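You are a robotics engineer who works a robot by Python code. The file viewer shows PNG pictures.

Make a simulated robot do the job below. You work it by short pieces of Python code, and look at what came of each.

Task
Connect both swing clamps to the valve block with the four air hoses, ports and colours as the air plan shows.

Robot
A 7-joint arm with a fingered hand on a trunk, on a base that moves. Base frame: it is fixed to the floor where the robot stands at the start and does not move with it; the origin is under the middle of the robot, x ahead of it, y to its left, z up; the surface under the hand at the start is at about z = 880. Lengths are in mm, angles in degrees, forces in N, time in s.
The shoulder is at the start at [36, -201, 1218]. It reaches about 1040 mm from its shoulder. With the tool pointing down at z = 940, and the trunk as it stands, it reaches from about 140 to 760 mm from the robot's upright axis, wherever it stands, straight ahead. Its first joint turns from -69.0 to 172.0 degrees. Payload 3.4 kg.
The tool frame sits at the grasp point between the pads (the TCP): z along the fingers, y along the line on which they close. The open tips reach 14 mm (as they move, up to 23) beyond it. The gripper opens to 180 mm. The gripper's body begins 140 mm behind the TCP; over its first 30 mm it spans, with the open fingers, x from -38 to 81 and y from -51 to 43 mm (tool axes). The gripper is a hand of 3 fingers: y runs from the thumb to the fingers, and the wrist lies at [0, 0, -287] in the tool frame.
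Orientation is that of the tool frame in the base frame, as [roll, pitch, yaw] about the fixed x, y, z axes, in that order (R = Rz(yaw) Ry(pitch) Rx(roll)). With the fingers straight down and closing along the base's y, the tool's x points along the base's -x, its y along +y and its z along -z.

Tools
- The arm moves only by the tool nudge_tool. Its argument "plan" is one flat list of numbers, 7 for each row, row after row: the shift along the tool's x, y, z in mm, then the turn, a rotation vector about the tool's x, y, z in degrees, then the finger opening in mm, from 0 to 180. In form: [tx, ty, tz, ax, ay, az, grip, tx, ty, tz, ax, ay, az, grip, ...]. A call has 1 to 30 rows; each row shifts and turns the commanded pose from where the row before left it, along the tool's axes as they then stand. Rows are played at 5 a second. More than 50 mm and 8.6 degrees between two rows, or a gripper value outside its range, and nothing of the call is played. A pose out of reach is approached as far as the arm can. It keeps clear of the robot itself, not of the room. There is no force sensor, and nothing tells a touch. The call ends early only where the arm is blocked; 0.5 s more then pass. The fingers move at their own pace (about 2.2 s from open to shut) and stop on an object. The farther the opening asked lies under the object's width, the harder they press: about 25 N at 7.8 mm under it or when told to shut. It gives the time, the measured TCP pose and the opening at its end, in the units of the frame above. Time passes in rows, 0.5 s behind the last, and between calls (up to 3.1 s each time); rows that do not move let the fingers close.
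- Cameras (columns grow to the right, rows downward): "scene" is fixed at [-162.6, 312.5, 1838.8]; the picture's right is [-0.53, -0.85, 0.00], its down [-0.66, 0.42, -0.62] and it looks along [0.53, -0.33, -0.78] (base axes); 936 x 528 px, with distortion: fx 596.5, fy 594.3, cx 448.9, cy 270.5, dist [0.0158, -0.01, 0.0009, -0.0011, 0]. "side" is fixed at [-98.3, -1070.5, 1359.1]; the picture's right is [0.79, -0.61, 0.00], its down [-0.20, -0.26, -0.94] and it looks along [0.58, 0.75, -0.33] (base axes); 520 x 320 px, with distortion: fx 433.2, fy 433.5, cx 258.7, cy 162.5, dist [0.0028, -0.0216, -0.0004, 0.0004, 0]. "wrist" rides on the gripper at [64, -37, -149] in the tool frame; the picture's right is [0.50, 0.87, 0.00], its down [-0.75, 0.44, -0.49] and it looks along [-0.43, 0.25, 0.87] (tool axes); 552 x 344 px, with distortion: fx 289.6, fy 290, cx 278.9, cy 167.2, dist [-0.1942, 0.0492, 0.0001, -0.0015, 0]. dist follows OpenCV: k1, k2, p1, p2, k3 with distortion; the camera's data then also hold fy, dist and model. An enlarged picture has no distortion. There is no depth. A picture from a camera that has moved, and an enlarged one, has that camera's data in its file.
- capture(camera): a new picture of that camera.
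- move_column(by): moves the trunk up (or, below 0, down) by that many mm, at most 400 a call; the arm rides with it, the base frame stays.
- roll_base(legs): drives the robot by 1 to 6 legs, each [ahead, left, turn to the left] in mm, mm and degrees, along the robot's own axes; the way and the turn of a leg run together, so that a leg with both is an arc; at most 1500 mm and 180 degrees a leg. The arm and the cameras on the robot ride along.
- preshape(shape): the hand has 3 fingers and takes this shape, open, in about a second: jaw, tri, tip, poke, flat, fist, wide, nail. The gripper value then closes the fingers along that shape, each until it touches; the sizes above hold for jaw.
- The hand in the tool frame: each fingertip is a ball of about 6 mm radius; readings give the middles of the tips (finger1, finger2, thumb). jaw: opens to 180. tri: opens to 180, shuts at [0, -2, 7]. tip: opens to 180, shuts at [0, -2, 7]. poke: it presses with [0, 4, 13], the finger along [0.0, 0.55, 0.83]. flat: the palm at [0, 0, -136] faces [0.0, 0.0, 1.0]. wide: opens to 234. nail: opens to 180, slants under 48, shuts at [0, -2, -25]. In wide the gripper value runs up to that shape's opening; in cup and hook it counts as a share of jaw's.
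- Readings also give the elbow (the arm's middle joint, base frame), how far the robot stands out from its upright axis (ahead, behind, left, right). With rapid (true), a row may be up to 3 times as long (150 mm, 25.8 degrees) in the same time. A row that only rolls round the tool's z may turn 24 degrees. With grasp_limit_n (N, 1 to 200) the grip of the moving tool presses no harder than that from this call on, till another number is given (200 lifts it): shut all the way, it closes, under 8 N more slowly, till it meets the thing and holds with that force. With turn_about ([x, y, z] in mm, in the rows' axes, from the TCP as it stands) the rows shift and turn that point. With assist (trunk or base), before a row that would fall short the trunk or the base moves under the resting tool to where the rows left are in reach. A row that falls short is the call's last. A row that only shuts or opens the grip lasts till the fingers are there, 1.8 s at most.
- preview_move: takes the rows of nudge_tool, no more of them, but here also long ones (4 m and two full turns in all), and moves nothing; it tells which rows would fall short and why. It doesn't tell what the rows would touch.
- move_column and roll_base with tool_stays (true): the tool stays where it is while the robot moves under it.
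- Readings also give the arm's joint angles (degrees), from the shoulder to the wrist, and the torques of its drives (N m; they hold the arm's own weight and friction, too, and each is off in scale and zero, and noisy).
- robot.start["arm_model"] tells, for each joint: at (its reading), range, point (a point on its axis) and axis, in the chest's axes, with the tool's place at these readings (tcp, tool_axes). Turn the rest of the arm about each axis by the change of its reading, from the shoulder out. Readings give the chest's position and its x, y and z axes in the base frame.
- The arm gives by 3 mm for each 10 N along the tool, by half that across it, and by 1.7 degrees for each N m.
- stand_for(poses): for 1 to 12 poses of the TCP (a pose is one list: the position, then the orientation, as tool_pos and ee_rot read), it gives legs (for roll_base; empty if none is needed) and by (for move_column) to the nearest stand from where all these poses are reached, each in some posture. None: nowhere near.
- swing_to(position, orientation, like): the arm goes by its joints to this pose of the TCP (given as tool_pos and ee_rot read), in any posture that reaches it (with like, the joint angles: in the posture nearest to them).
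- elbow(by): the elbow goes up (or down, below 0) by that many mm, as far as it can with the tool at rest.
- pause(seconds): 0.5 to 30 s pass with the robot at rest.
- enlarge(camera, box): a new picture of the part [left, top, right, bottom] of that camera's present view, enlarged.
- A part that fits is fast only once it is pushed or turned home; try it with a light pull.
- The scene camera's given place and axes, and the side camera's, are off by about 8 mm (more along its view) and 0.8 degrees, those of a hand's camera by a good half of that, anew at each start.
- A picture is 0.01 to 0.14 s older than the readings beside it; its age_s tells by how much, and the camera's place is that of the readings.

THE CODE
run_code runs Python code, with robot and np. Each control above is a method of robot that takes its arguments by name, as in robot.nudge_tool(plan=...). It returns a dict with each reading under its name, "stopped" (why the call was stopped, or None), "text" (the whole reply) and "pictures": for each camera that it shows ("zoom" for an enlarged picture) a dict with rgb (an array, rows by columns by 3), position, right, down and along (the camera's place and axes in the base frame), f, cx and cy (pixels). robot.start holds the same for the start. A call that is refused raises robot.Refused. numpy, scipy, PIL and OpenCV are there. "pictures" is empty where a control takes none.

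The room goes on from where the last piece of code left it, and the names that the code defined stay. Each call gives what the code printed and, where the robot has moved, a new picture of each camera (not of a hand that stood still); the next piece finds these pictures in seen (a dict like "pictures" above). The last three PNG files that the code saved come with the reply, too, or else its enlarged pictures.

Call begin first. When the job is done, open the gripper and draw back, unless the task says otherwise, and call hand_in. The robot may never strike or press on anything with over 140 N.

Request:
begin()

```text
The code runs in /workdir/runs/start0.
t: 0.0
tool_pos: [408.2, -329.3, 1160.1]
ee_rot: [179.8, -0.1, 179.9]
finger_gap: 180.0
shape: jaw
fingertips: [[82.9, 48.2, 6.8], [-82.9, 48.0, 6.4], [0.9, -96.3, 7.8]]
joint angles: [-2.0, 130.4, 12.7, 106.8, -50.0, 83.8, 111.2]
joint torques: [11.32, 13.23, 7.2, -6.01, 0.83, 0.07, 0.0]
elbow: [86.7, -488.4, 1470.0]
trunk travel left (down, up): [-325.0, 217.0]
robot x, y, heading: [-1.1, -0.6, -0.0]
stands out: [501.0, 255.0, 237.0, 581.0]
chest position: [17.5, -5.6, 1217.6]
chest axes: [[0.9985, 0.0003, -0.0542], [0.0, 1.0, 0.0051], [0.0542, -0.0051, 0.9985]]
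at 0 s; pictures: scene, wrist, side
```

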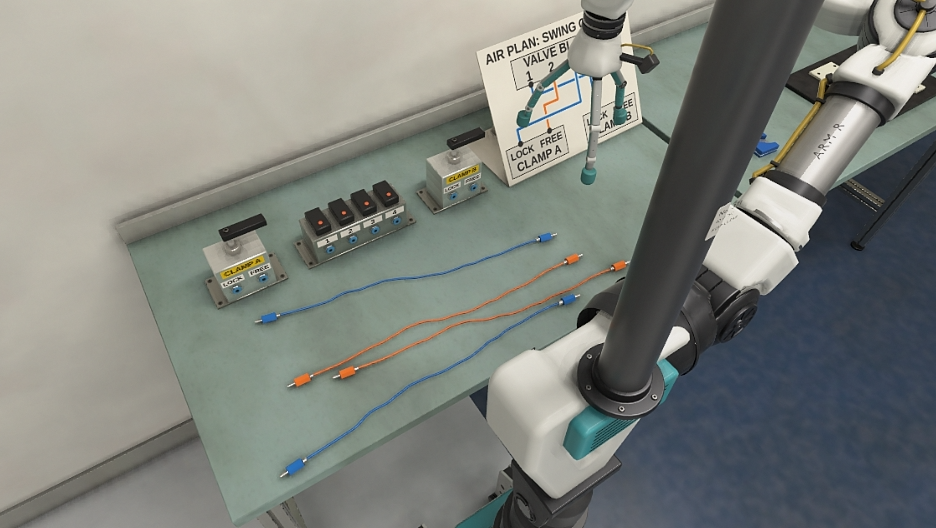

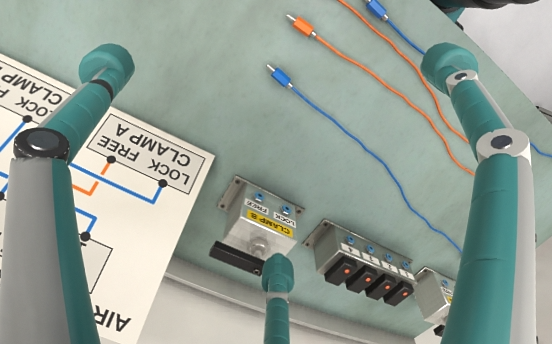

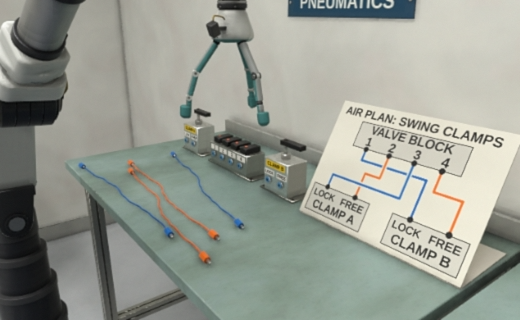

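```python
import numpy as np, cv2, json
from PIL import Image
print(robot.start.keys())
print(robot.start['arm_model'])
print(robot.start['text'])
r=robot.enlarge(camera='side',box=[290,90,520,300])
Image.fromarray(r['pictures']['zoom']['rgb']).save('a.png')
print({k:v for k,v in r['pictures']['zoom'].items() if k!='rgb'}, r['pictures']['zoom']['rgb'].shape)
r=robot.enlarge(camera='scene',box=[190,110,510,320])
Image.fromarray(r['pictures']['zoom']['rgb']).save('b.png')
r=robot.enlarge(camera='scene',box=[230,210,650,500])
Image.fromarray(r['pictures']['zoom']['rgb']).save('c.png')
```

```text
dict_keys(['stopped', 'text', 't', 'tool_pos', 'ee_rot', 'finger_gap', 'shape', 'fingertips', 'joint angles', 'joint torques', 'elbow', 'trunk travel left (down, up)', 'robot x, y, heading', 'stands out', 'chest position', 'chest axes', 'pictures', 'arm_model'])
{'at': [-1.99, 130.45, 12.75, 106.85, -49.99, 83.78, 111.21], 'range': [[-66.0, 170.0], [-23.0, 147.0], [-147.0, 147.0], [2.0, 144.0], [-164.0, 164.0], [-115.0, 115.0], [-172.0, 172.0]], 'point': [[17.6, -119.8, 1.1], [17.5, -194.7, 1.5], [20.0, -282.2, 76.8], [57.1, -481.6, 256.9], [172.8, -463.0, 271.4], [374.2, -314.9, 255.0], [377.2, -315.4, 200.1]], 'axis': [[-0.0003, -1.0, 0.0051], [-0.9995, 0.0004, 0.0328], [0.021, -0.7576, 0.6523], [-0.1961, 0.6367, 0.7458], [0.9322, 0.357, -0.0597], [-0.3591, 0.9329, -0.0287], [0.0558, -0.0093, -0.9984]], 'slides': [False, False, False, False, False, False, False], 'tcp': [390.2, -317.5, -31.7], 'tool_axes': [[-0.9984, 0.0017, -0.0558], [0.0022, 1.0, -0.0092], [0.0558, -0.0093, -0.9984]]}
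t: 0.0
tool_pos: [408.2, -329.3, 1160.1]
ee_rot: [179.8, -0.1, 179.9]
finger_gap: 180.0
shape: jaw
fingertips: [[82.9, 48.2, 6.8], [-82.9, 48.0, 6.4], [0.9, -96.3, 7.8]]
joint angles: [-2.0, 130.4, 12.7, 106.8, -50.0, 83.8, 111.2]
joint torques: [11.32, 13.23, 7.2, -6.01, 0.83, 0.07, 0.0]
elbow: [86.7, -488.4, 1470.0]
trunk travel left (down, up): [-325.0, 217.0]
robot x, y, heading: [-1.1, -0.6, -0.0]
stands out: [501.0, 255.0, 237.0, 581.0]
chest position: [17.5, -5.6, 1217.6]
chest axes: [[0.9985, 0.0003, -0.0542], [0.0, 1.0, 0.0051], [0.0542, -0.0051, 0.9985]]
{'position': array([  -98.3, -1070.5,  1359.1]), 'right': array([ 0.7928, -0.6094,  0.    ]), 'down': array([-0.2006, -0.261 , -0.9443]), 'along': array([ 0.5755,  0.7486, -0.3292]), 'f': 660.9, 'cx': 114.6, 'cy': 110.5, 'age_s': 0.087} (321, 520, 3)
at 0 s; pictures: a.png, b.png, c.png
```

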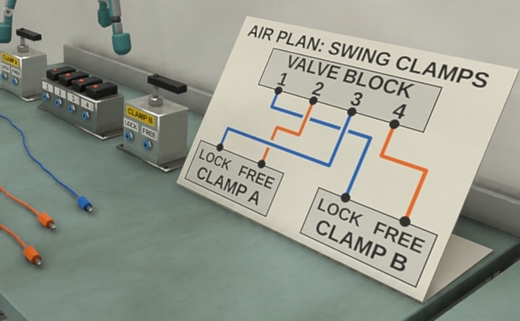

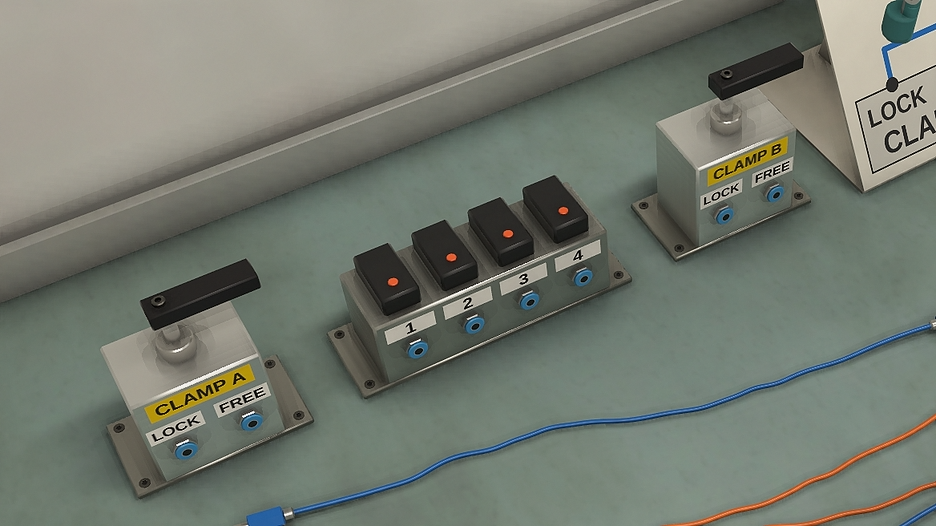

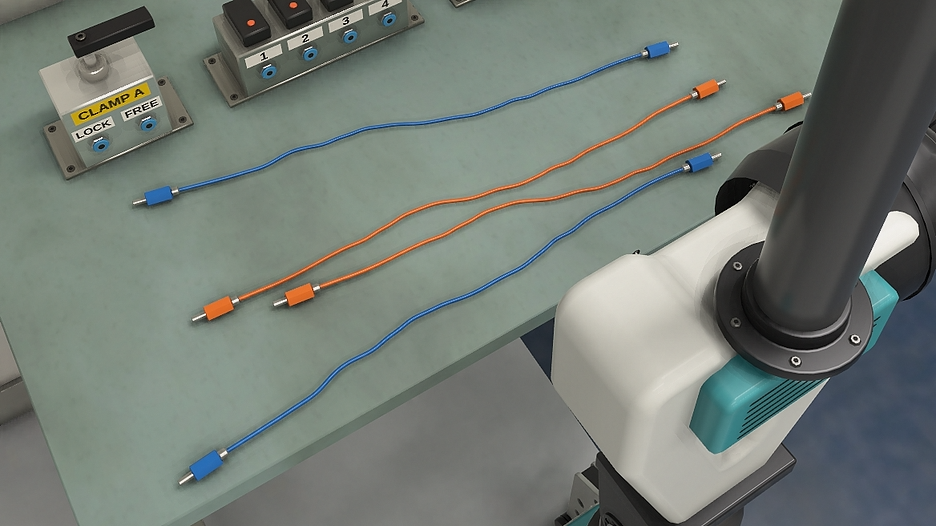

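```python
r=robot.enlarge(camera='side',box=[310,130,480,250])
Image.fromarray(r['pictures']['zoom']['rgb']).save('a.png')
r=robot.enlarge(camera='scene',box=[200,250,356,338])
Image.fromarray(r['pictures']['zoom']['rgb']).save('b.png')
r=robot.enlarge(camera='scene',box=[260,340,416,428])
Image.fromarray(r['pictures']['zoom']['rgb']).save('c.png')
for k,p in robot.start['pictures'].items(): print(k,{a:b for a,b in p.items() if a!='rgb'})
```

```text
scene {'position': array([-162.6,  312.5, 1838.8]), 'right': array([-0.5338, -0.8456,  0.    ]), 'down': array([-0.6614,  0.4175, -0.6231]), 'along': array([ 0.5269, -0.3326, -0.7821]), 'f': 596.5, 'cx': 448.9, 'cy': 270.5, 'fy': 594.3, 'dist': array([ 0.0158, -0.01  ,  0.0009, -0.0011,  0.    ]), 'model': 'radial', 'age_s': 0.1}
wrist {'position': array([ 343. , -366.7, 1309.8]), 'right': array([-0.4982,  0.867 ,  0.0014]), 'down': array([0.7544, 0.4327, 0.4937]), 'along': array([ 0.4275,  0.2471, -0.8697]), 'f': 289.6, 'cx': 278.9, 'cy': 167.2, 'fy': 290.0, 'dist': array([-1.942e-01,  4.920e-02,  1.000e-04, -1.500e-03,  0.000e+00]), 'model': 'radial', 'age_s': 0.107}
side {'position': array([  -98.3, -1070.5,  1359.1]), 'right': array([ 0.7928, -0.6094,  0.    ]), 'down': array([-0.2006, -0.261 , -0.9443]), 'along': array([ 0.5755,  0.7486, -0.3292]), 'f': 433.2, 'cx': 258.7, 'cy': 162.5, 'fy': 433.5, 'dist': array([ 0.0028, -0.0216, -0.0004,  0.0004,  0.    ]), 'model': 'radial', 'age_s': 0.087}
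at 0 s; pictures: a.png, b.png, c.png
```

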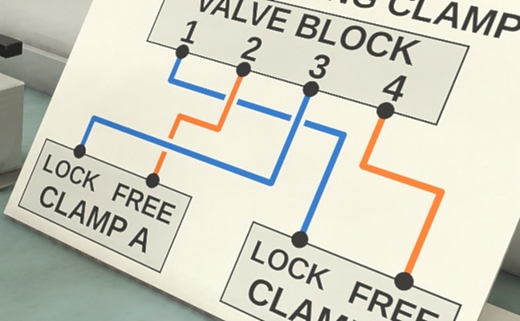

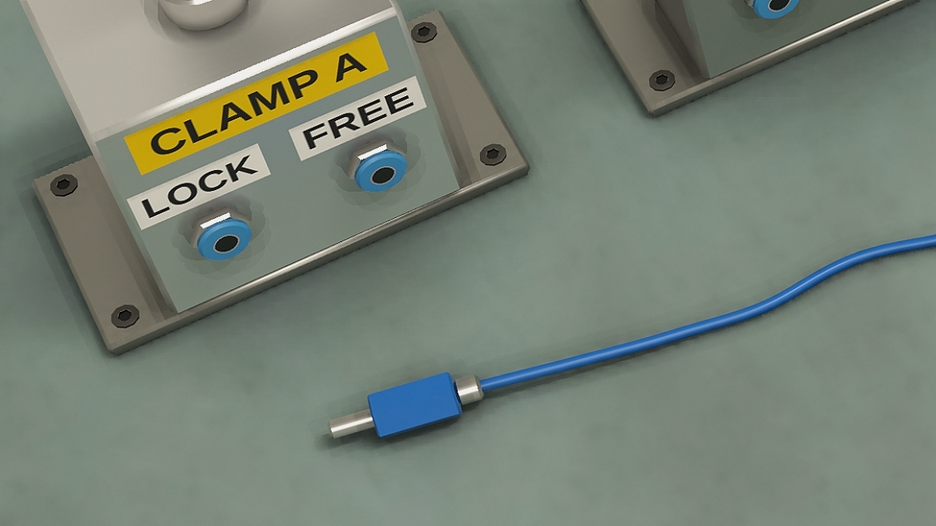

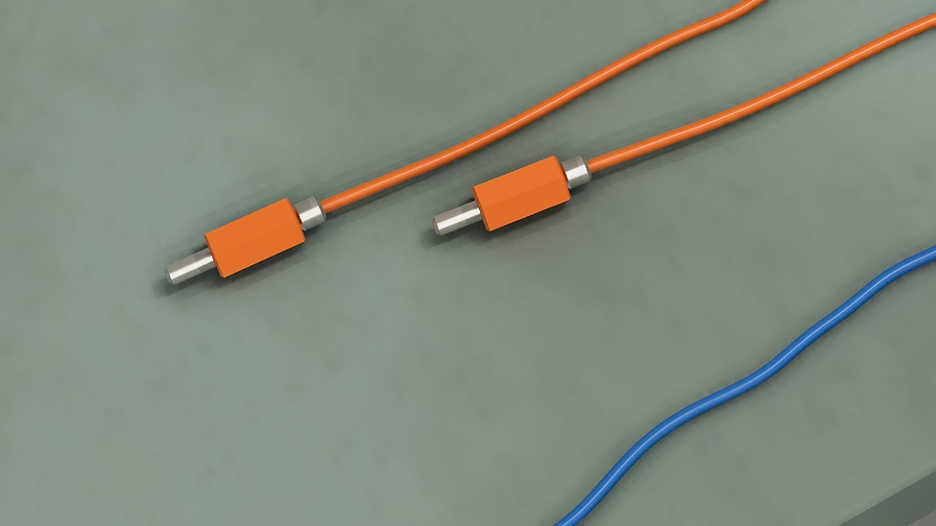

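```python
from scipy.spatial.transform import Rotation as Rot
np.set_printoptions(precision=1,suppress=True,linewidth=150)
def ray(p,u,v):
    f=p['f'];fy=p.get('fy',f)
    if 'dist' in p and p['dist'] is not None:
        K=np.array([[f,0,p['cx']],[0,fy,p['cy']],[0,0,1.]])
        x,y=cv2.undistortPointsIter(np.array([[[u,v]]],float),K,np.array(p['dist'],float),None,None,(3,100,1e-9))[0,0]
    else: x,y=(u-p['cx'])/f,(v-p['cy'])/fy
    d=p['along']+x*p['right']+y*p['down']
    return np.array(p['position'],float),d/np.linalg.norm(d)
def onz(p,u,v,z):
    o,d=ray(p,u,v); return o+d*(z-o[2])/d[2]
def proj(p,X):
    X=np.atleast_2d(X)-p['position']
    c=np.stack([X@p['right'],X@p['down'],X@p['along']],1)
    f=p['f'];fy=p.get('fy',f)
    K=np.array([[f,0,p['cx']],[0,fy,p['cy']],[0,0,1.]])
    return cv2.projectPoints(c,np.zeros(3),np.zeros(3),K,np.array(p.get('dist',np.zeros(5)),float))[0][:,0]
def tri(rays):
    A=np.zeros((3,3));b=np.zeros(3)
    for o,d in rays:
        M=np.eye(3)-np.outer(d,d);A+=M;b+=M@o
    X=np.linalg.solve(A,b)
    return X,np.array([np.linalg.norm((np.eye(3)-np.outer(d,d))@(X-o)) for o,d in rays])
S=robot.start['pictures']
sc=S['scene']
for n,(u,v) in dict(b1L=(268,319),b1R=(546,238),o1L=(302,380),o1R=(573,259),o2L=(347,373),o2R=(620,266),b2L=(295,467),b2R=(568,300)).items():
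    print(n,onz(sc,u,v,887))
for n,(u,v) in dict(t1=(116,226),t2=(236,524),t3=(488,381),Abase=(219,308),Abase2=(288,277),V1=(309,268),V2=(415,220),B1=(434,214),B2=(488,190),plan1=(509,187),plan2=(642,124)).items():
    print(n,onz(sc,u,v,880))
for n,(u,v,a,b) in dict(AL=(237.5,290,None,None),BL=(454,196,271,179),BF=(473,188,281,183)).items():
    print(n,onz(sc,u,v,905))
print(tri([ray(sc,454,196),ray(S['wrist'],287,209)]))
print(tri([ray(sc,473,188),ray(S['wrist'],260,196)]))
print(tri([ray(sc,546,238),ray(S['wrist'],281,78),ray(S['side'],238,223)]))
```

```text
b1L [562.7 263.5 887. ]
b1R [ 443.3 -315.   887. ]
o1L [406.9 261.3 887. ]
o1R [ 367.3 -326.1  887. ]
o2L [376.8 187.8 887. ]
o2R [ 301.3 -395.6  887. ]
b2L [267.6 333.8 887. ]
b2R [ 291.1 -250.3  887. ]
t1 [974.9 449.9 880. ]
t2 [236.8 444.7 880. ]
t3 [231.5 -19.  880. ]
Abase [643.5 333.9 880. ]
Abase2 [643.7 190.4 880. ]
V1 [642.8 144.8 880. ]
V2 [ 644.  -108.3  880. ]
B1 [ 637.4 -153.3  880. ]
B2 [ 636.5 -298.5  880. ]
plan1 [ 618.8 -345.3  880. ]
plan2 [ 626.2 -769.   880. ]
AL [645. 289. 905.]
BL [ 640.2 -207.7  905. ]
BF [ 639.  -257.7  905. ]
(array([ 613. , -198.1,  918.8]), array([11.9, 11.9]))
(array([ 615.2, -250. ,  914.4]), array([12.2, 12.2]))
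(array([ 427. , -313.4,  890.4]), array([12.6,  8.7,  5.1]))
at 0 s; pictures: none, as the robot has not moved
```

```python
st={'r':robot.start,'g':180}
def pose(r=None):
    r=r or st['r']
    return np.array(r['tool_pos'],float),Rot.from_euler('xyz',r['ee_rot'],degrees=True).as_matrix()
def upd(r):
    st['r']=r
    if r.get('stopped'): print('STOPPED',r['stopped'])
    return r
def grip(g,n=1,**k):
    st['g']=g
    return upd(robot.nudge_tool(plan=[0,0,0,0,0,0,g]*n,**k))
def show(r=None):
    r=r or st['r']
    print('t',r['t'],'pos',r['tool_pos'],'rot',r['ee_rot'],'gap',r['finger_gap'],'tips',r['fingertips'],'q',r['joint angles'])
for sh in ['jaw','tip','nail']:
    if sh!='jaw': upd(robot.preshape(shape=sh))
    for g in [60,40,25,15,0]:
        r=grip(g,2); print(sh,g,r['finger_gap'],r['fingertips'])
        if g==15:
            Image.fromarray(robot.capture(camera='wrist')['pictures']['wrist']['rgb']).save(sh+'.png')
print(r['text']); print(r['pictures'].keys())
```

```text
jaw 60 59.5 [[32.2, 17.8, 6.6], [-32.5, 18.2, 6.9], [0.6, -35.9, 6.5]]
jaw 40 38.6 [[22.6, 12.5, 6.9], [-21.9, 13.2, 6.7], [0.0, -25.7, 7.0]]
jaw 25 20.3 [[7.9, 4.6, 5.3], [-7.4, 4.7, 5.3], [0.4, -13.6, 5.8]]
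jaw 15 13.9 [[11.6, 6.1, 7.0], [-10.7, 6.0, 6.7], [0.0, -14.3, 7.8]]
jaw 0 0.1 [[3.1, 2.9, 7.5], [-2.9, 3.7, 7.5], [-0.1, -2.2, 5.1]]
tip 60 59.7 [[30.7, 18.9, 6.9], [-31.2, 18.3, 7.4], [0.5, -35.6, 7.7]]
tip 40 40.9 [[22.7, 13.3, 7.7], [-22.3, 12.3, 7.2], [0.5, -25.7, 7.0]]
tip 25 25.5 [[16.6, 9.4, 6.8], [-15.7, 8.8, 7.8], [0.6, -18.2, 7.4]]
tip 15 12.6 [[10.1, 6.3, 7.0], [-10.6, 5.7, 7.5], [0.6, -12.9, 7.1]]
tip 0 0.4 [[3.7, 2.7, 6.4], [-3.8, 2.2, 7.1], [-0.3, -3.0, 6.6]]
nail 60 60.2 [[30.7, 17.9, -9.2], [-31.1, 17.3, -9.5], [-0.6, -36.2, -10.1]]
nail 40 39.1 [[22.6, 13.8, -24.7], [-22.6, 13.3, -24.4], [0.0, -25.4, -25.0]]
nail 25 25.1 [[16.2, 8.9, -24.9], [-15.7, 8.8, -25.2], [-0.7, -18.1, -24.7]]
nail 15 14.0 [[11.0, 6.9, -24.9], [-11.2, 6.5, -24.9], [1.0, -12.5, -25.1]]
nail 0 0.0 [[5.0, 2.5, -25.7], [-3.6, 2.7, -25.5], [0.3, -2.9, -25.6]]
t: 24.2
tool_pos: [407.2, -328.1, 1162.3]
ee_rot: [179.8, -0.2, 179.9]
finger_gap: 0.0
shape: nail
fingertips: [[5.0, 2.5, -25.7], [-3.6, 2.7, -25.5], [0.3, -2.9, -25.6]]
joint angles: [-1.8, 130.5, 12.8, 106.9, -49.8, 84.0, 111.3]
joint torques: [11.17, 13.13, 7.28, -5.88, 0.83, 0.1, 0.02]
elbow: [88.7, -491.2, 1470.5]
joints allow a turn about the tool's z of: [70.0, -290.0]
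trunk travel left (down, up): [-325.0, 217.0]
robot x, y, heading: [-1.1, -0.6, -0.0]
stands out: [481.0, 255.0, 237.0, 581.0]
chest position: [17.5, -5.6, 1217.6]
chest axes: [[0.9985, 0.0003, -0.0542], [0.0, 1.0, 0.0051], [0.0542, -0.0051, 0.9985]]
dict_keys([])
at 24 s; pictures: scene, wrist, side, jaw.png, tip.png, nail.png
```

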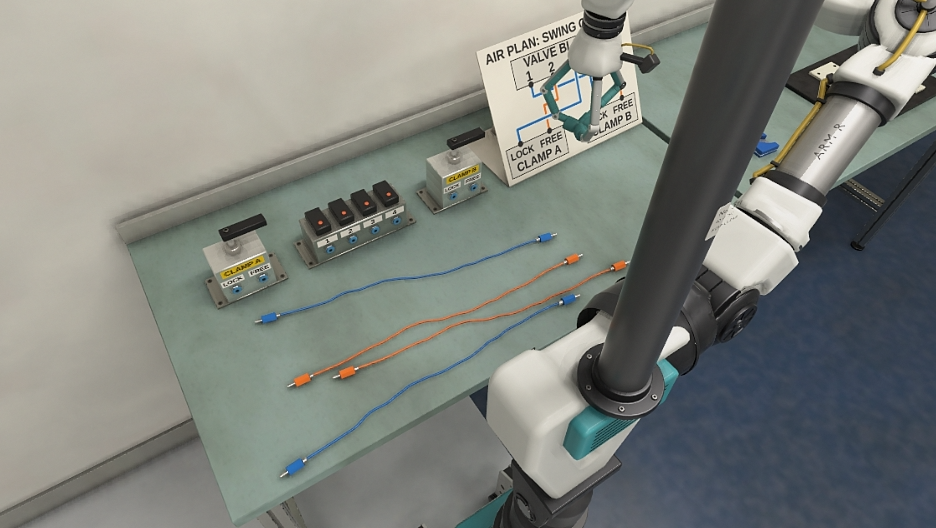

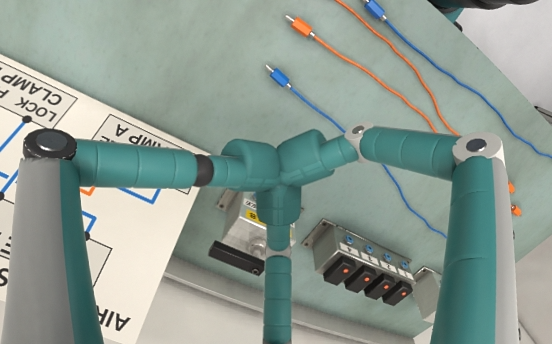

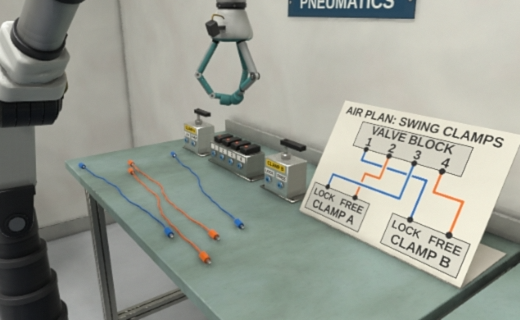

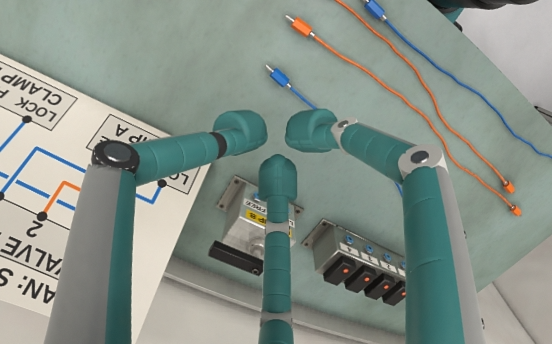

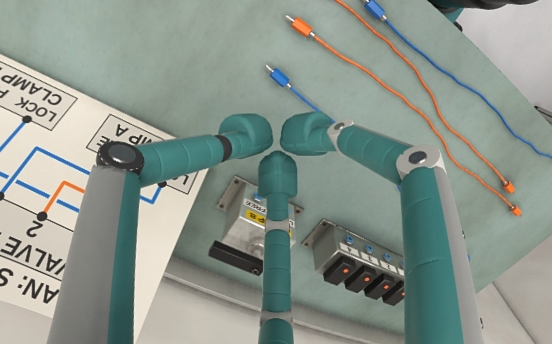

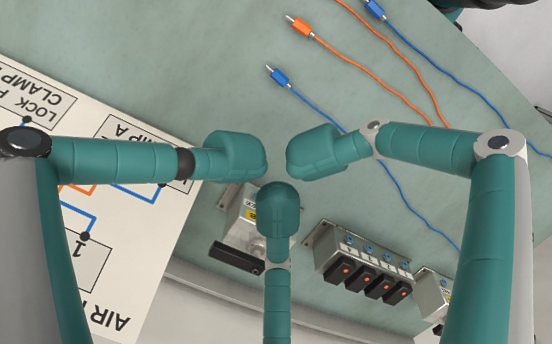

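```python
def rows_to(P,R,g,p0,R0,step=40,astep=7.5,minrows=1):
    dR=Rot.from_matrix(R0.T@R).as_rotvec()
    n=int(max(minrows,np.ceil(np.linalg.norm(P-p0)/step),np.ceil(np.degrees(np.linalg.norm(dR))/astep)))
    rows=[];Rc=R0
    for i in range(n):
        rows.append(list(Rc.T@((P-p0)/n))+list(np.degrees(dR/n))+[g])
        Rc=Rc@Rot.from_rotvec(dR/n).as_matrix()
    return rows
def play(rows,**k):
    for i in range(0,len(rows),30):
        r=upd(robot.nudge_tool(plan=[float(x) for row in rows[i:i+30] for x in row],**k))
        if r['stopped']: print(r['text']);break
    return r
def goto(P,R=None,g=None,step=40,astep=7.5,quiet=False,**k):
    p0,R0=pose()
    if R is None:R=R0
    if g is not None: st['g']=g
    r=play(rows_to(np.array(P,float),R,st['g'],p0,R0,step,astep),**k)
    p1,R1=pose()
    if not quiet: print('at',p1,'err',p1-P,np.degrees(Rot.from_matrix(R1@R.T).as_rotvec()),'q',r['joint angles'],'gap',r['finger_gap'])
    return r
R0d=np.diag([-1.,1,-1])
def Rz(a): return Rot.from_euler('z',a,degrees=True).as_matrix()
def Ry(a): return Rot.from_euler('y',a,degrees=True).as_matrix()
def Rx(a): return Rot.from_euler('x',a,degrees=True).as_matrix()
def zoom(cam,box,name=None):
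    r=robot.enlarge(camera=cam,box=[int(round(b)) for b in box]);p=r['pictures']['zoom']
    if name: Image.fromarray(p['rgb']).save(name)
    return p
def zoomat(cam,X,w,name=None):
    p=robot.capture(camera=cam)['pictures'][cam]
    H,W=p['rgb'].shape[:2]
    u,v=proj(p,X)[0];h=w*H/W
    u=np.clip(u,w/2,W-w/2);v=np.clip(v,h/2,H-h/2)
    return zoom(cam,[u-w/2,v-h/2,u+w/2,v+h/2],name)
upd(robot.preshape(shape='jaw'));st['g']=30
goto([480,-100,1050],R0d,30)
grip(30,5);show()
zoomat('scene',pose()[0]+[0,0,40],200,'a.png');zoomat('side',pose()[0]+[0,0,40],110,'b.png');zoomat('wrist',pose()[0],180,'c.png');
```

```text
at [ 478.6 -102.1 1048.6] err [-1.4 -2.1 -1.4] [-0.2 -0.4 -0.1] q [-43.7, 146.7, 49.6, 103.5, -57.8, 71.7, 142.2] gap 43.1
t 28.3 pos [478.9, -102.4, 1048.4] rot [-179.9, 0.4, 179.9] gap 29.3 tips [[19.1, 11.0, 6.7], [-18.9, 10.6, 8.2], [0.2, -20.9, 7.1]] q [-43.7, 146.7, 49.6, 103.5, -57.8, 71.7, 142.2]
at 28 s; pictures: scene, wrist, side, a.png, b.png, c.png
```

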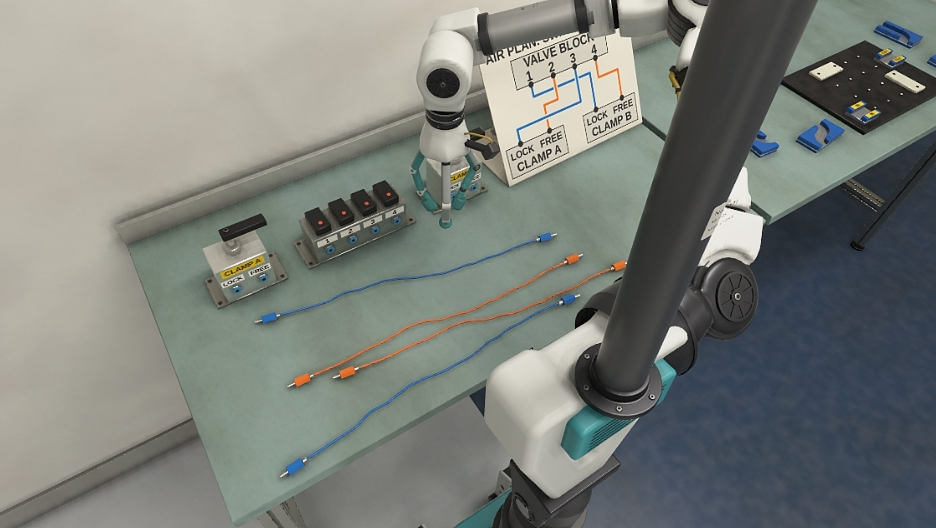

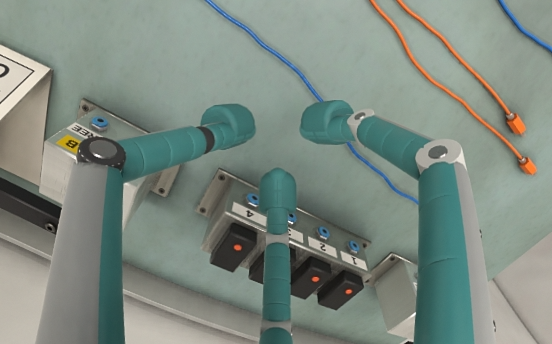

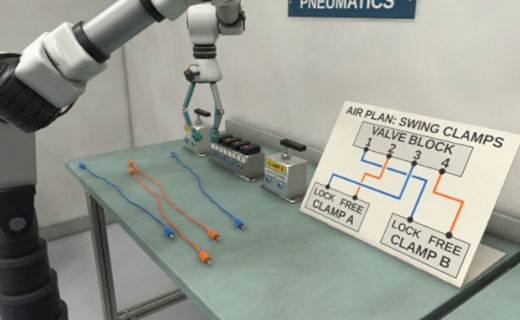

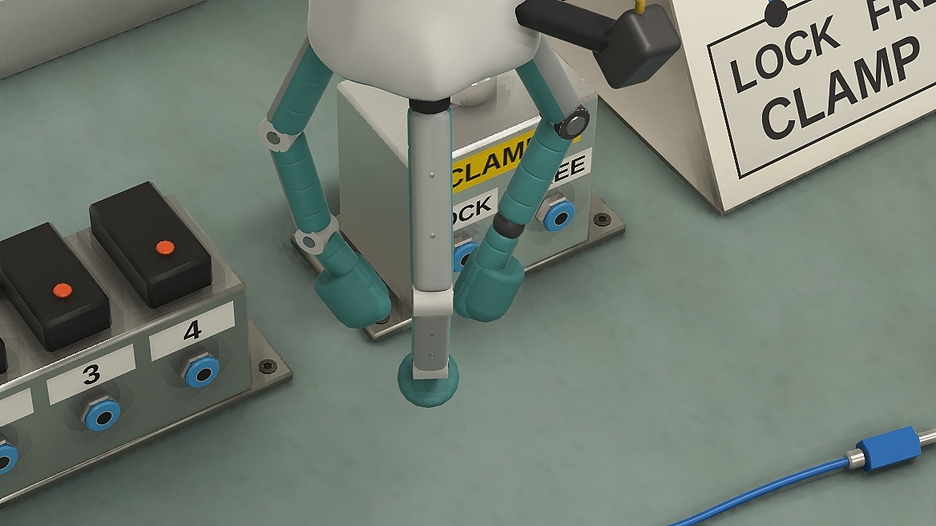

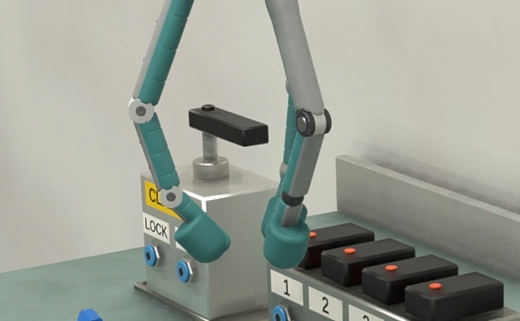

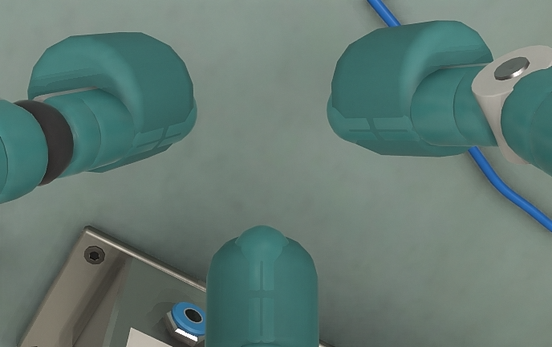

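```python
goto([400,-450,1250],R0d,20)
def tipsw(r=None):
    r=r or st['r'];p,R=pose(r); return np.array(r['fingertips'])@R.T+p
# turn so that finger1's plane is square to the side camera's view
v=pose()[0]-S['side']['position'];az=np.degrees(np.arctan2(v[1],v[0]));print(az,np.linalg.norm(v))
goto([400,-450,1300],Rz(az+90-150)@R0d,20)
ims=[]
for sh in ['jaw','tip','nail']:
    upd(robot.preshape(shape=sh));grip(20,8);show()
    z=zoomat('side',pose()[0]+[0,0,35],110,sh+'.png');print(z['f'],proj(z,tipsw()))
```

```text
at [ 403.7 -444.5 1253.8] err [3.7 5.5 3.8] [-0.2  0.3  0.2] q [-3.2, 118.4, 27.8, 86.7, -61.5, 110.1, 100.3] gap 20.1
51.27328350908396 809.3009885079839
at [ 399.8 -451.1 1298.8] err [-0.2 -1.1 -1.2] [ 0.3  0.2 -0.1] q [1.4, 125.8, 20.0, 80.6, -55.3, 110.0, 102.8] gap 20.1
t 36.5 pos [399.5, -451.4, 1298.9] rot [179.7, -0.1, 171.2] gap 20.2 tips [[13.6, 7.9, 6.8], [-13.9, 7.9, 6.7], [0.5, -15.9, 7.1]] q [1.4, 125.7, 20.1, 80.7, -55.3, 110.0, 102.9]
2045.8 [[215.6 241.2]
 [278.4 238. ]
 [277.5 245.8]]
t 41.4 pos [399.5, -451.4, 1298.9] rot [179.7, -0.1, 171.2] gap 17.7 tips [[13.9, 8.2, 7.9], [-13.6, 7.9, 7.7], [0.4, -16.8, 7.9]] q [1.4, 125.8, 20.1, 80.7, -55.3, 110.0, 102.9]
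2045.8 [[214.5 244.1]
 [277.7 240.7]
 [278.9 248.2]]
t 46.5 pos [399.5, -451.4, 1298.9] rot [179.7, -0.2, 171.2] gap 20.4 tips [[14.5, 7.7, -25.1], [-14.1, 8.0, -25.2], [-0.6, -16.1, -25.0]] q [1.4, 125.8, 20.1, 80.7, -55.3, 110.0, 102.9]
2045.8 [[214.3 153. ]
 [280.1 151.3]
 [281.8 155.5]]
at 47 s; pictures: scene, wrist, side, jaw.png, tip.png, nail.png
```

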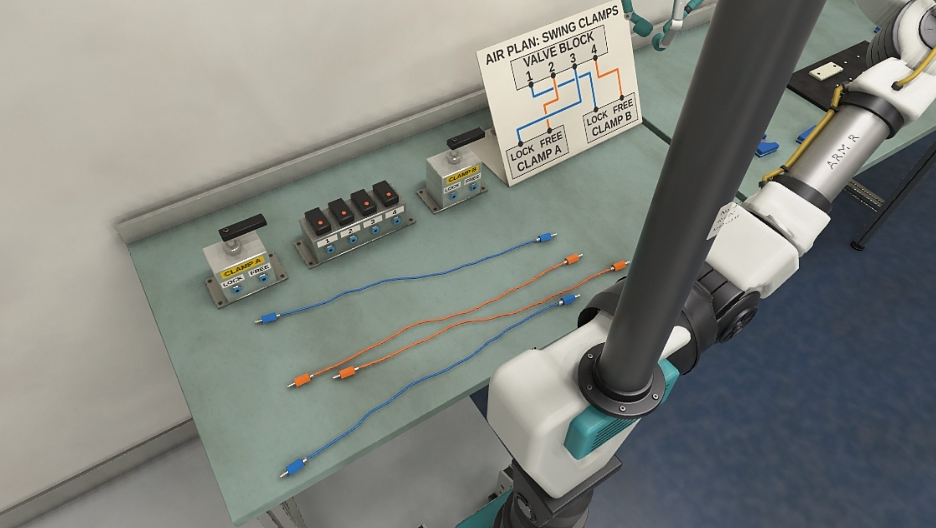

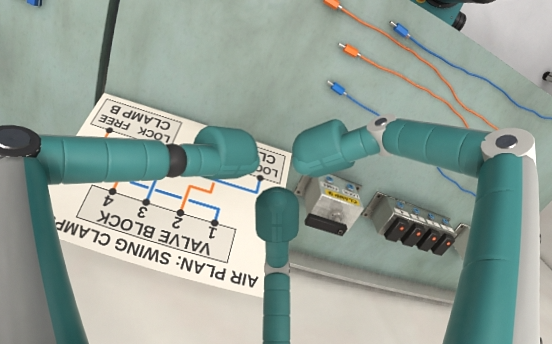

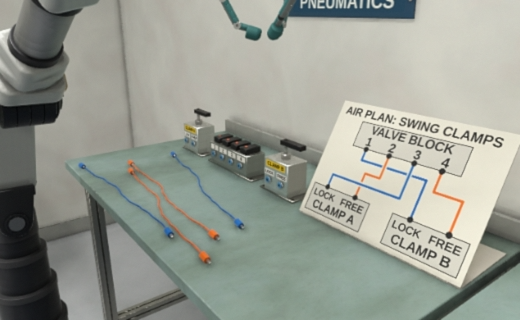

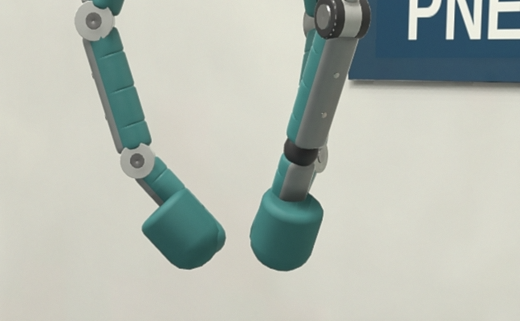

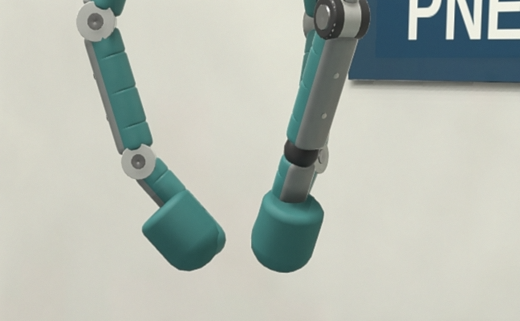

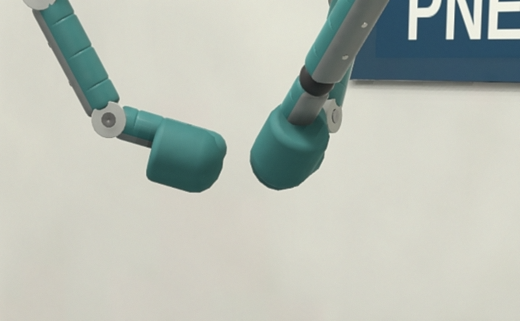

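```python
upd(robot.preshape(shape='jaw'));st['g']=180
def eul(R): return [float(x) for x in Rot.from_matrix(R).as_euler('xyz',degrees=True)]
def sf(L):
    r=robot.stand_for(poses=[[float(x) for x in p]+eul(R) for p,R in L]); print(r['text'])
sf([([620,290,915],R0d),([620,-255,915],R0d)])
sf([([560,263,895],Rz(90)@R0d),([620,90,915],R0d)])
sf([([440,-315,895],Rz(-90)@R0d),([620,-205,915],R0d)])
sf([([268,334,895],Rz(90)@R0d),([620,290,915],R0d)])
sf([([300,-395,895],Rz(-90)@R0d),([620,-255,915],R0d)])
zoom('scene',[200,380,640,528],'a.png');
```

```text
legs: [[150.0, 75.0, 0.0]]
by: 0.0
legs: [[75.0, 75.0, 0.0]]
by: 0.0
legs: []
by: 0.0
legs: [[75.0, 75.0, 0.0], [0.0, 0.0, 15.0]]
by: 0.0
legs: []
by: 0.0
at 47 s; pictures: scene, wrist, side, a.png
```

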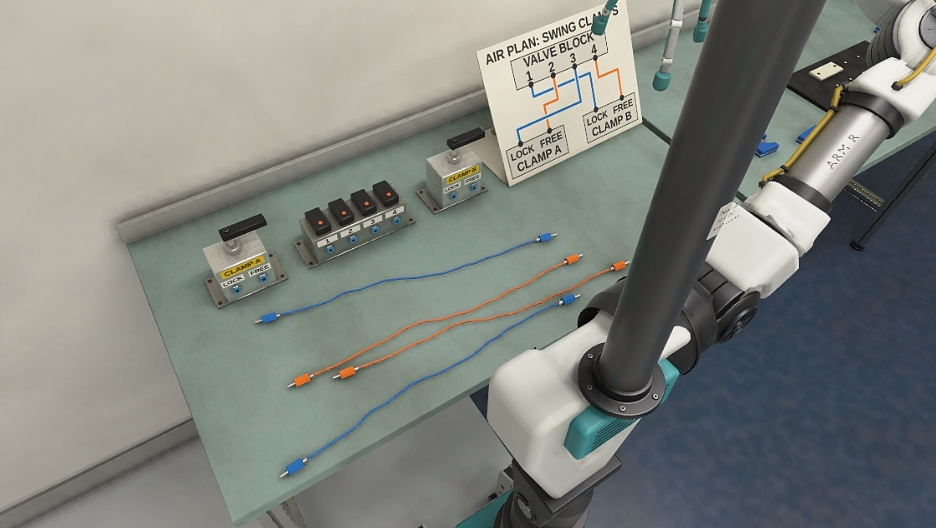

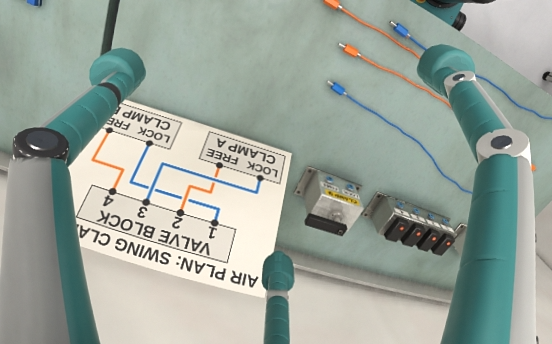

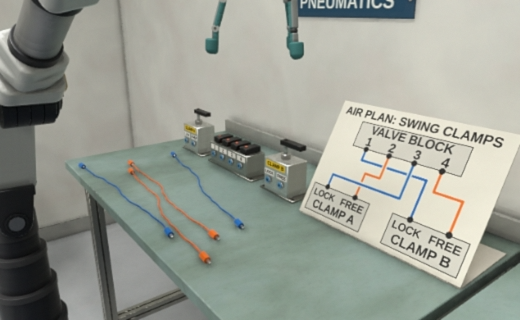

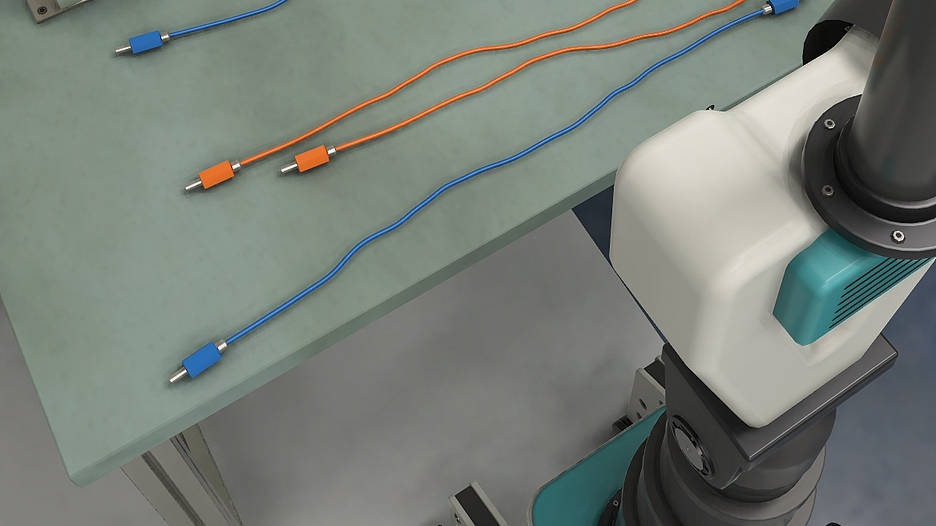

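```python
cal=[]
def snap(cam='wrist'):
    r=robot.capture(camera=cam);p=r['pictures'][cam];p['pose']=pose();return p
P=[([480,-220,1080],Rz(-30)@R0d),
   ([500,-150,1040],Rz(-60)@R0d),
   ([500,-60,1020],Rz(-30)@R0d),
   ([500,-130,1020],Rz(10)@R0d),
   ([480,-120,1000],Ry(-20)@Rz(-30)@R0d),
   ([500,-230,1000],Ry(-15)@Rz(-10)@R0d),
   ([490,-180,960],Ry(-25)@Rz(-30)@R0d)]
for p,R in P:
    goto(p,R,180);upd(robot.pause(seconds=0.6));cal.append(snap())
def sheet(ims,name,cols=2):
    h,w=ims[0].shape[:2];rows=(len(ims)+cols-1)//cols
    o=np.zeros((rows*h,cols*w,3),np.uint8)
    for i,m in enumerate(ims):
        m=m[:h,:w];o[i//cols*h:i//cols*h+m.shape[0],i%cols*w:i%cols*w+m.shape[1]]=m
    Image.fromarray(o).save(name)
sheet([c['rgb'] for c in cal[:4]],'a.png');sheet([c['rgb'] for c in cal[4:]],'b.png')
for c in cal:
    p,R=c['pose'];print(R.T@(c['position']-p),np.round(R.T@c['along']*100,2))
```

```text
at [ 480.2 -221.9 1075.9] err [ 0.2 -1.9 -4.1] [-0.1 -0.3  0.1] q [-26.5, 140.9, 27.1, 104.8, -50.2, 69.1, 152.6] gap 179.6
at [ 493.3 -178.8 1057.3] err [ -6.7 -28.8  17.3] [-0.1  0.2 12.1] q [-30.6, 147.0, 28.6, 103.5, -47.5, 64.9, 173.0] gap 179.6
at [ 496.7 -149.7 1047.6] err [ -3.3 -89.7  27.6] [  0.5   0.2 -13. ] q [-35.2, 147.4, 34.5, 102.6, -49.6, 65.9, 172.5] gap 179.6
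at [ 499.4 -132.4 1020.5] err [-0.6 -2.4  0.5] [ 0.  -0.2 -0.1] q [-45.9, 144.4, 46.8, 101.9, -60.1, 69.9, 128.4] gap 179.6
at [ 485.5 -123.1 1005.7] err [ 5.5 -3.1  5.7] [-1.6  4.6  9.4] q [-34.4, 147.2, 36.1, 117.7, -71.0, 49.6, 173.2] gap 179.6
at [ 496.9 -229.9  998.8] err [-3.1  0.1 -1.2] [ 0.1 -0.2  0.4] q [-32.8, 130.5, 32.5, 116.6, -77.2, 57.3, 150.4] gap 179.6
at [ 495.2 -196.   977.1] err [  5.2 -16.   17.1] [-2.1  4.3  7.8] q [-26.7, 147.7, 18.1, 122.4, -77.5, 34.4, 173.5] gap 179.6
[  63.4  -36.8 -149.9] [-42.8  24.4  87. ]
[  64.1  -37.1 -149.6] [-42.8  24.4  87. ]
[  65.2  -39.9 -150.7] [-42.8  24.7  86.9]
[  63.7  -37.7 -149.7] [-42.8  24.6  87. ]
[  65.9  -38.4 -148. ] [-42.8  25.   86.8]
[  62.9  -37.4 -151.5] [-42.5  24.6  87.1]
[  65.4  -37.3 -149. ] [-42.8  24.6  87. ]
at 65 s; pictures: scene, wrist, side, a.png, b.png
```

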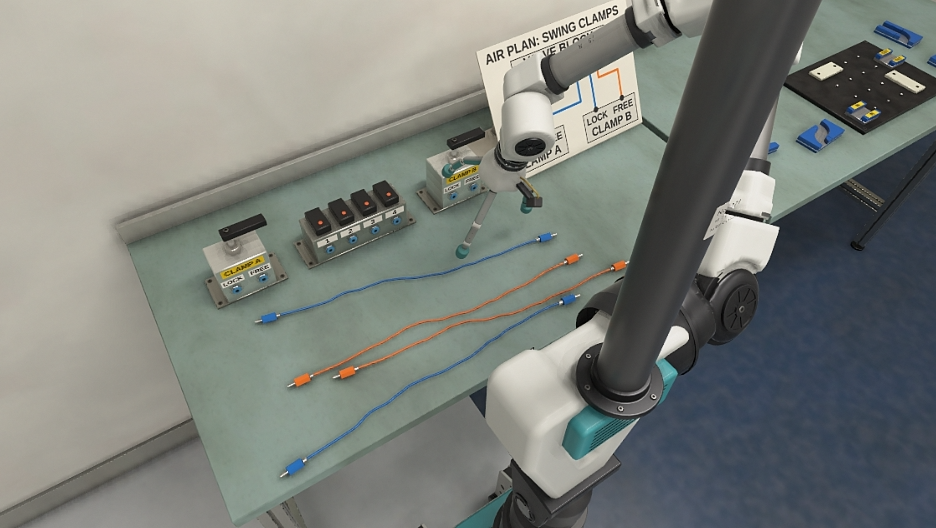

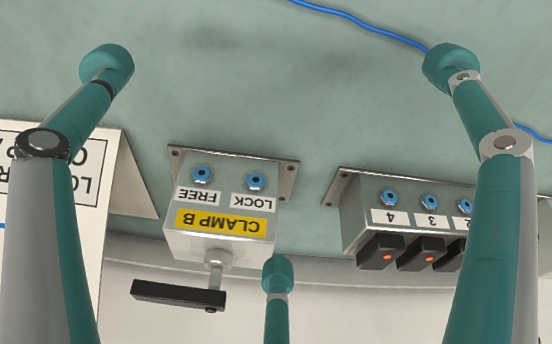

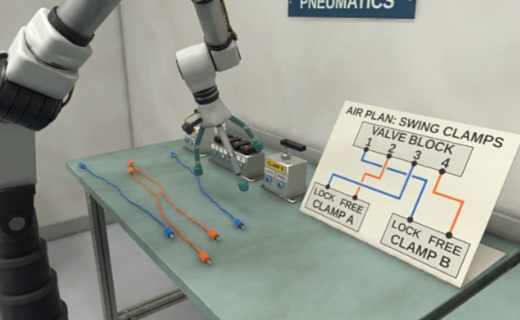

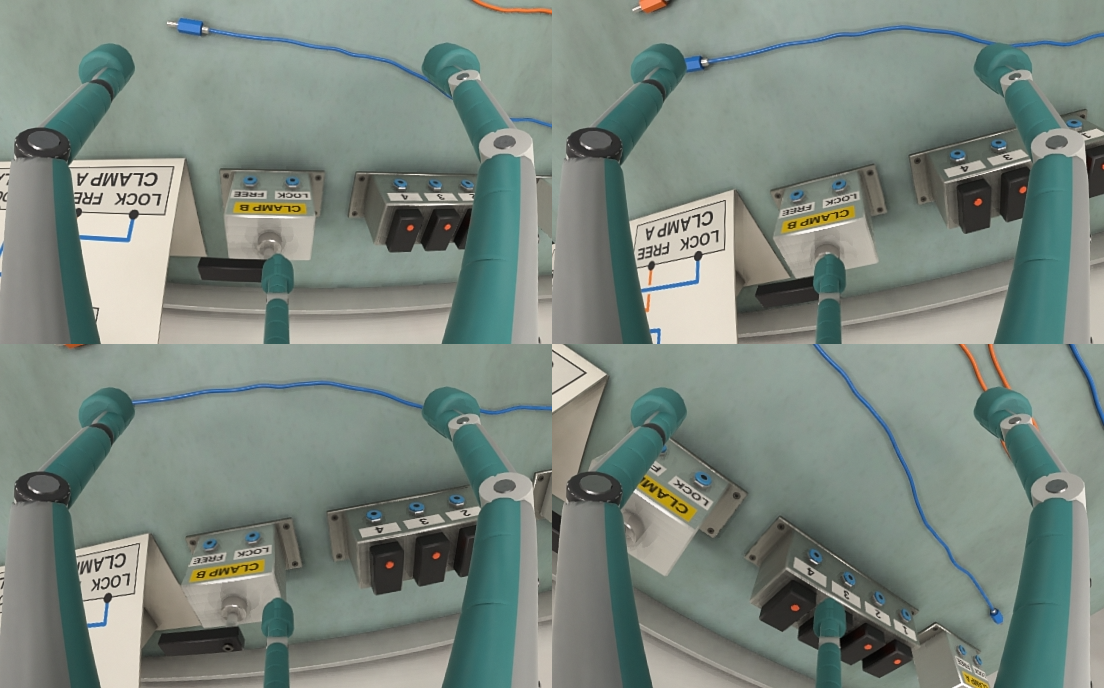

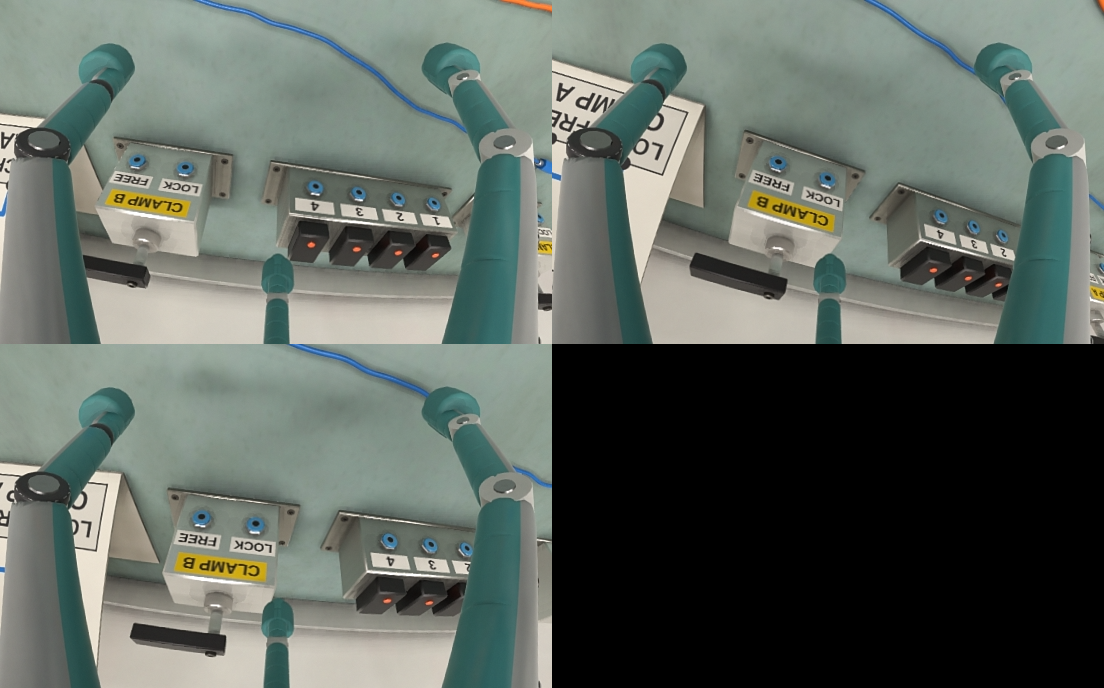

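```python
r=robot.capture(camera='wrist');print(r.keys());print(r['text'])
from scipy.optimize import least_squares
def rings(rgb,minA=15):
    hsv=cv2.cvtColor(rgb,cv2.COLOR_RGB2HSV).astype(int)
    m=((hsv[...,0]>=95)&(hsv[...,0]<=108)&(hsv[...,1]>110)&(hsv[...,2]>90)).astype(np.uint8)
    n,l,s,c=cv2.connectedComponentsWithStats(m)
    out=[]
    for i in range(1,n):
        x,y,w,h,a=s[i]
        if a<minA or w>3*h or h>3*w: continue
        pts=np.argwhere(l==i)[:,::-1].astype(np.int32)
        hull=np.zeros(m.shape,np.uint8);cv2.fillConvexPoly(hull,cv2.convexHull(pts),1)
        hull=cv2.erode(hull,np.ones((3,3)))
        V=rgb.max(2).astype(float)
        if hull.sum()<4: continue
        vmin=V[hull>0].min()
        if vmin>90: continue
        wgt=np.clip(min(vmin+70,120)-V,0,None)*hull
        yy,xx=np.mgrid[:m.shape[0],:m.shape[1]]
        out.append(((wgt*xx).sum()/wgt.sum(),(wgt*yy).sum()/wgt.sum(),a))
    return out
PT=dict(BF=[620,-252,912],BL=[620,-202,912],V4=[625,-52,912],V3=[625,-4,912],V2=[625,44,912],V1=[625,92,912],AF=[625,238,912],AL=[625,288,912])
obs=[]
for i,c in enumerate(cal):
    rs=rings(c['rgb']);pp={k:proj(c,v)[0] for k,v in PT.items()}
    print(i,[(round(a,1),round(b,1)) for a,b,_ in rs]);print('   ',{k:v for k,v in pp.items() if 0<v[0]<552})
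```

```text
dict_keys(['stopped', 'text', 'taken', 'pictures'])
taken
0 [(np.float64(249.8), np.float64(179.1)), (np.float64(291.8), np.float64(179.9)), (np.float64(400.2), np.float64(181.9)), (np.float64(434.9), np.float64(182.4)), (np.float64(466.6), np.float64(182.9))]
    {'BF': array([256.6, 189.9]), 'BL': array([294.8, 190. ]), 'V4': array([403.6, 192.5]), 'V3': array([435., 192.]), 'V2': array([464.2, 191.5]), 'V1': array([491.2, 190.9])}
1 [(np.float64(521.6), np.float64(122.2)), (np.float64(446.0), np.float64(142.3)), (np.float64(405.1), np.float64(153.0)), (np.float64(286.0), np.float64(183.4)), (np.float64(244.2), np.float64(193.8))]
    {'BF': array([254.9, 202. ]), 'BL': array([293., 192.]), 'V4': array([412.4, 163. ]), 'V3': array([448.8, 152.6]), 'V2': array([483.2, 142.5]), 'V1': array([516. , 132.8])}
2 [(np.float64(456.0), np.float64(153.7)), (np.float64(416.1), np.float64(161.4)), (np.float64(373.5), np.float64(169.2)), (np.float64(251.9), np.float64(191.4)), (np.float64(209.3), np.float64(198.8))]
    {'BF': array([221.6, 208.5]), 'BL': array([260.3, 201.3]), 'V4': array([382.5, 180.5]), 'V3': array([420.1, 172.5]), 'V2': array([455.8, 164.7]), 'V1': array([489.2, 157.2])}
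3 [(np.float64(535.1), np.float64(36.6)), (np.float64(151.6), np.float64(132.8)), (np.float64(263.9), np.float64(210.4)), (np.float64(297.6), np.float64(233.2)), (np.float64(327.5), np.float64(252.5)), (np.float64(353.7), np.float64(269.8))]
    {'BF': array([111. , 117.1]), 'BL': array([152.1, 145.5]), 'V4': array([263.6, 223.1]), 'V3': array([294.4, 242.3]), 'V2': array([322.1, 259.1]), 'V1': array([346.7, 273.9]), 'AF': array([405.4, 308. ]), 'AL': array([421. , 316.8])}
4 [(np.float64(136.6), np.float64(159.2)), (np.float64(184.9), np.float64(166.6)), (np.float64(315.4), np.float64(185.7)), (np.float64(358.7), np.float64(191.8)), (np.float64(398.3), np.float64(197.4)), (np.float64(433.8), np.float64(202.2))]
    {'BF': array([148.7, 169.5]), 'BL': array([192. , 175.4]), 'V4': array([321.5, 194.8]), 'V3': array([359.6, 199.3]), 'V2': array([395. , 203.4]), 'V1': array([427.3, 206.9]), 'AF': array([507.6, 215.3]), 'AL': array([530.4, 217.7])}
5 [(np.float64(226.1), np.float64(161.3)), (np.float64(275.5), np.float64(177.7)), (np.float64(389.2), np.float64(215.1)), (np.float64(421.8), np.float64(225.5)), (np.float64(450.8), np.float64(234.9))]
    {'BF': array([229.1, 170.7]), 'BL': array([272.9, 184.4]), 'V4': array([385.2, 221.6]), 'V3': array([415. , 230.3]), 'V2': array([441.6, 238.1]), 'V1': array([465.3, 244.9]), 'AF': array([524.2, 261.8]), 'AL': array([541.9, 266.9])}
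6 [(np.float64(201.2), np.float64(172.1)), (np.float64(255.3), np.float64(179.0)), (np.float64(389.9), np.float64(195.2)), (np.float64(430.7), np.float64(199.8)), (np.float64(466.5), np.float64(203.8))]
    {'BF': array([210.6, 180.9]), 'BL': array([258.3, 186.2]), 'V4': array([389.5, 202.3]), 'V3': array([425.6, 205.6]), 'V2': array([458. , 208.4]), 'V1': array([487.1, 210.8])}
at 65 s; pictures: none, as the robot has not moved
```

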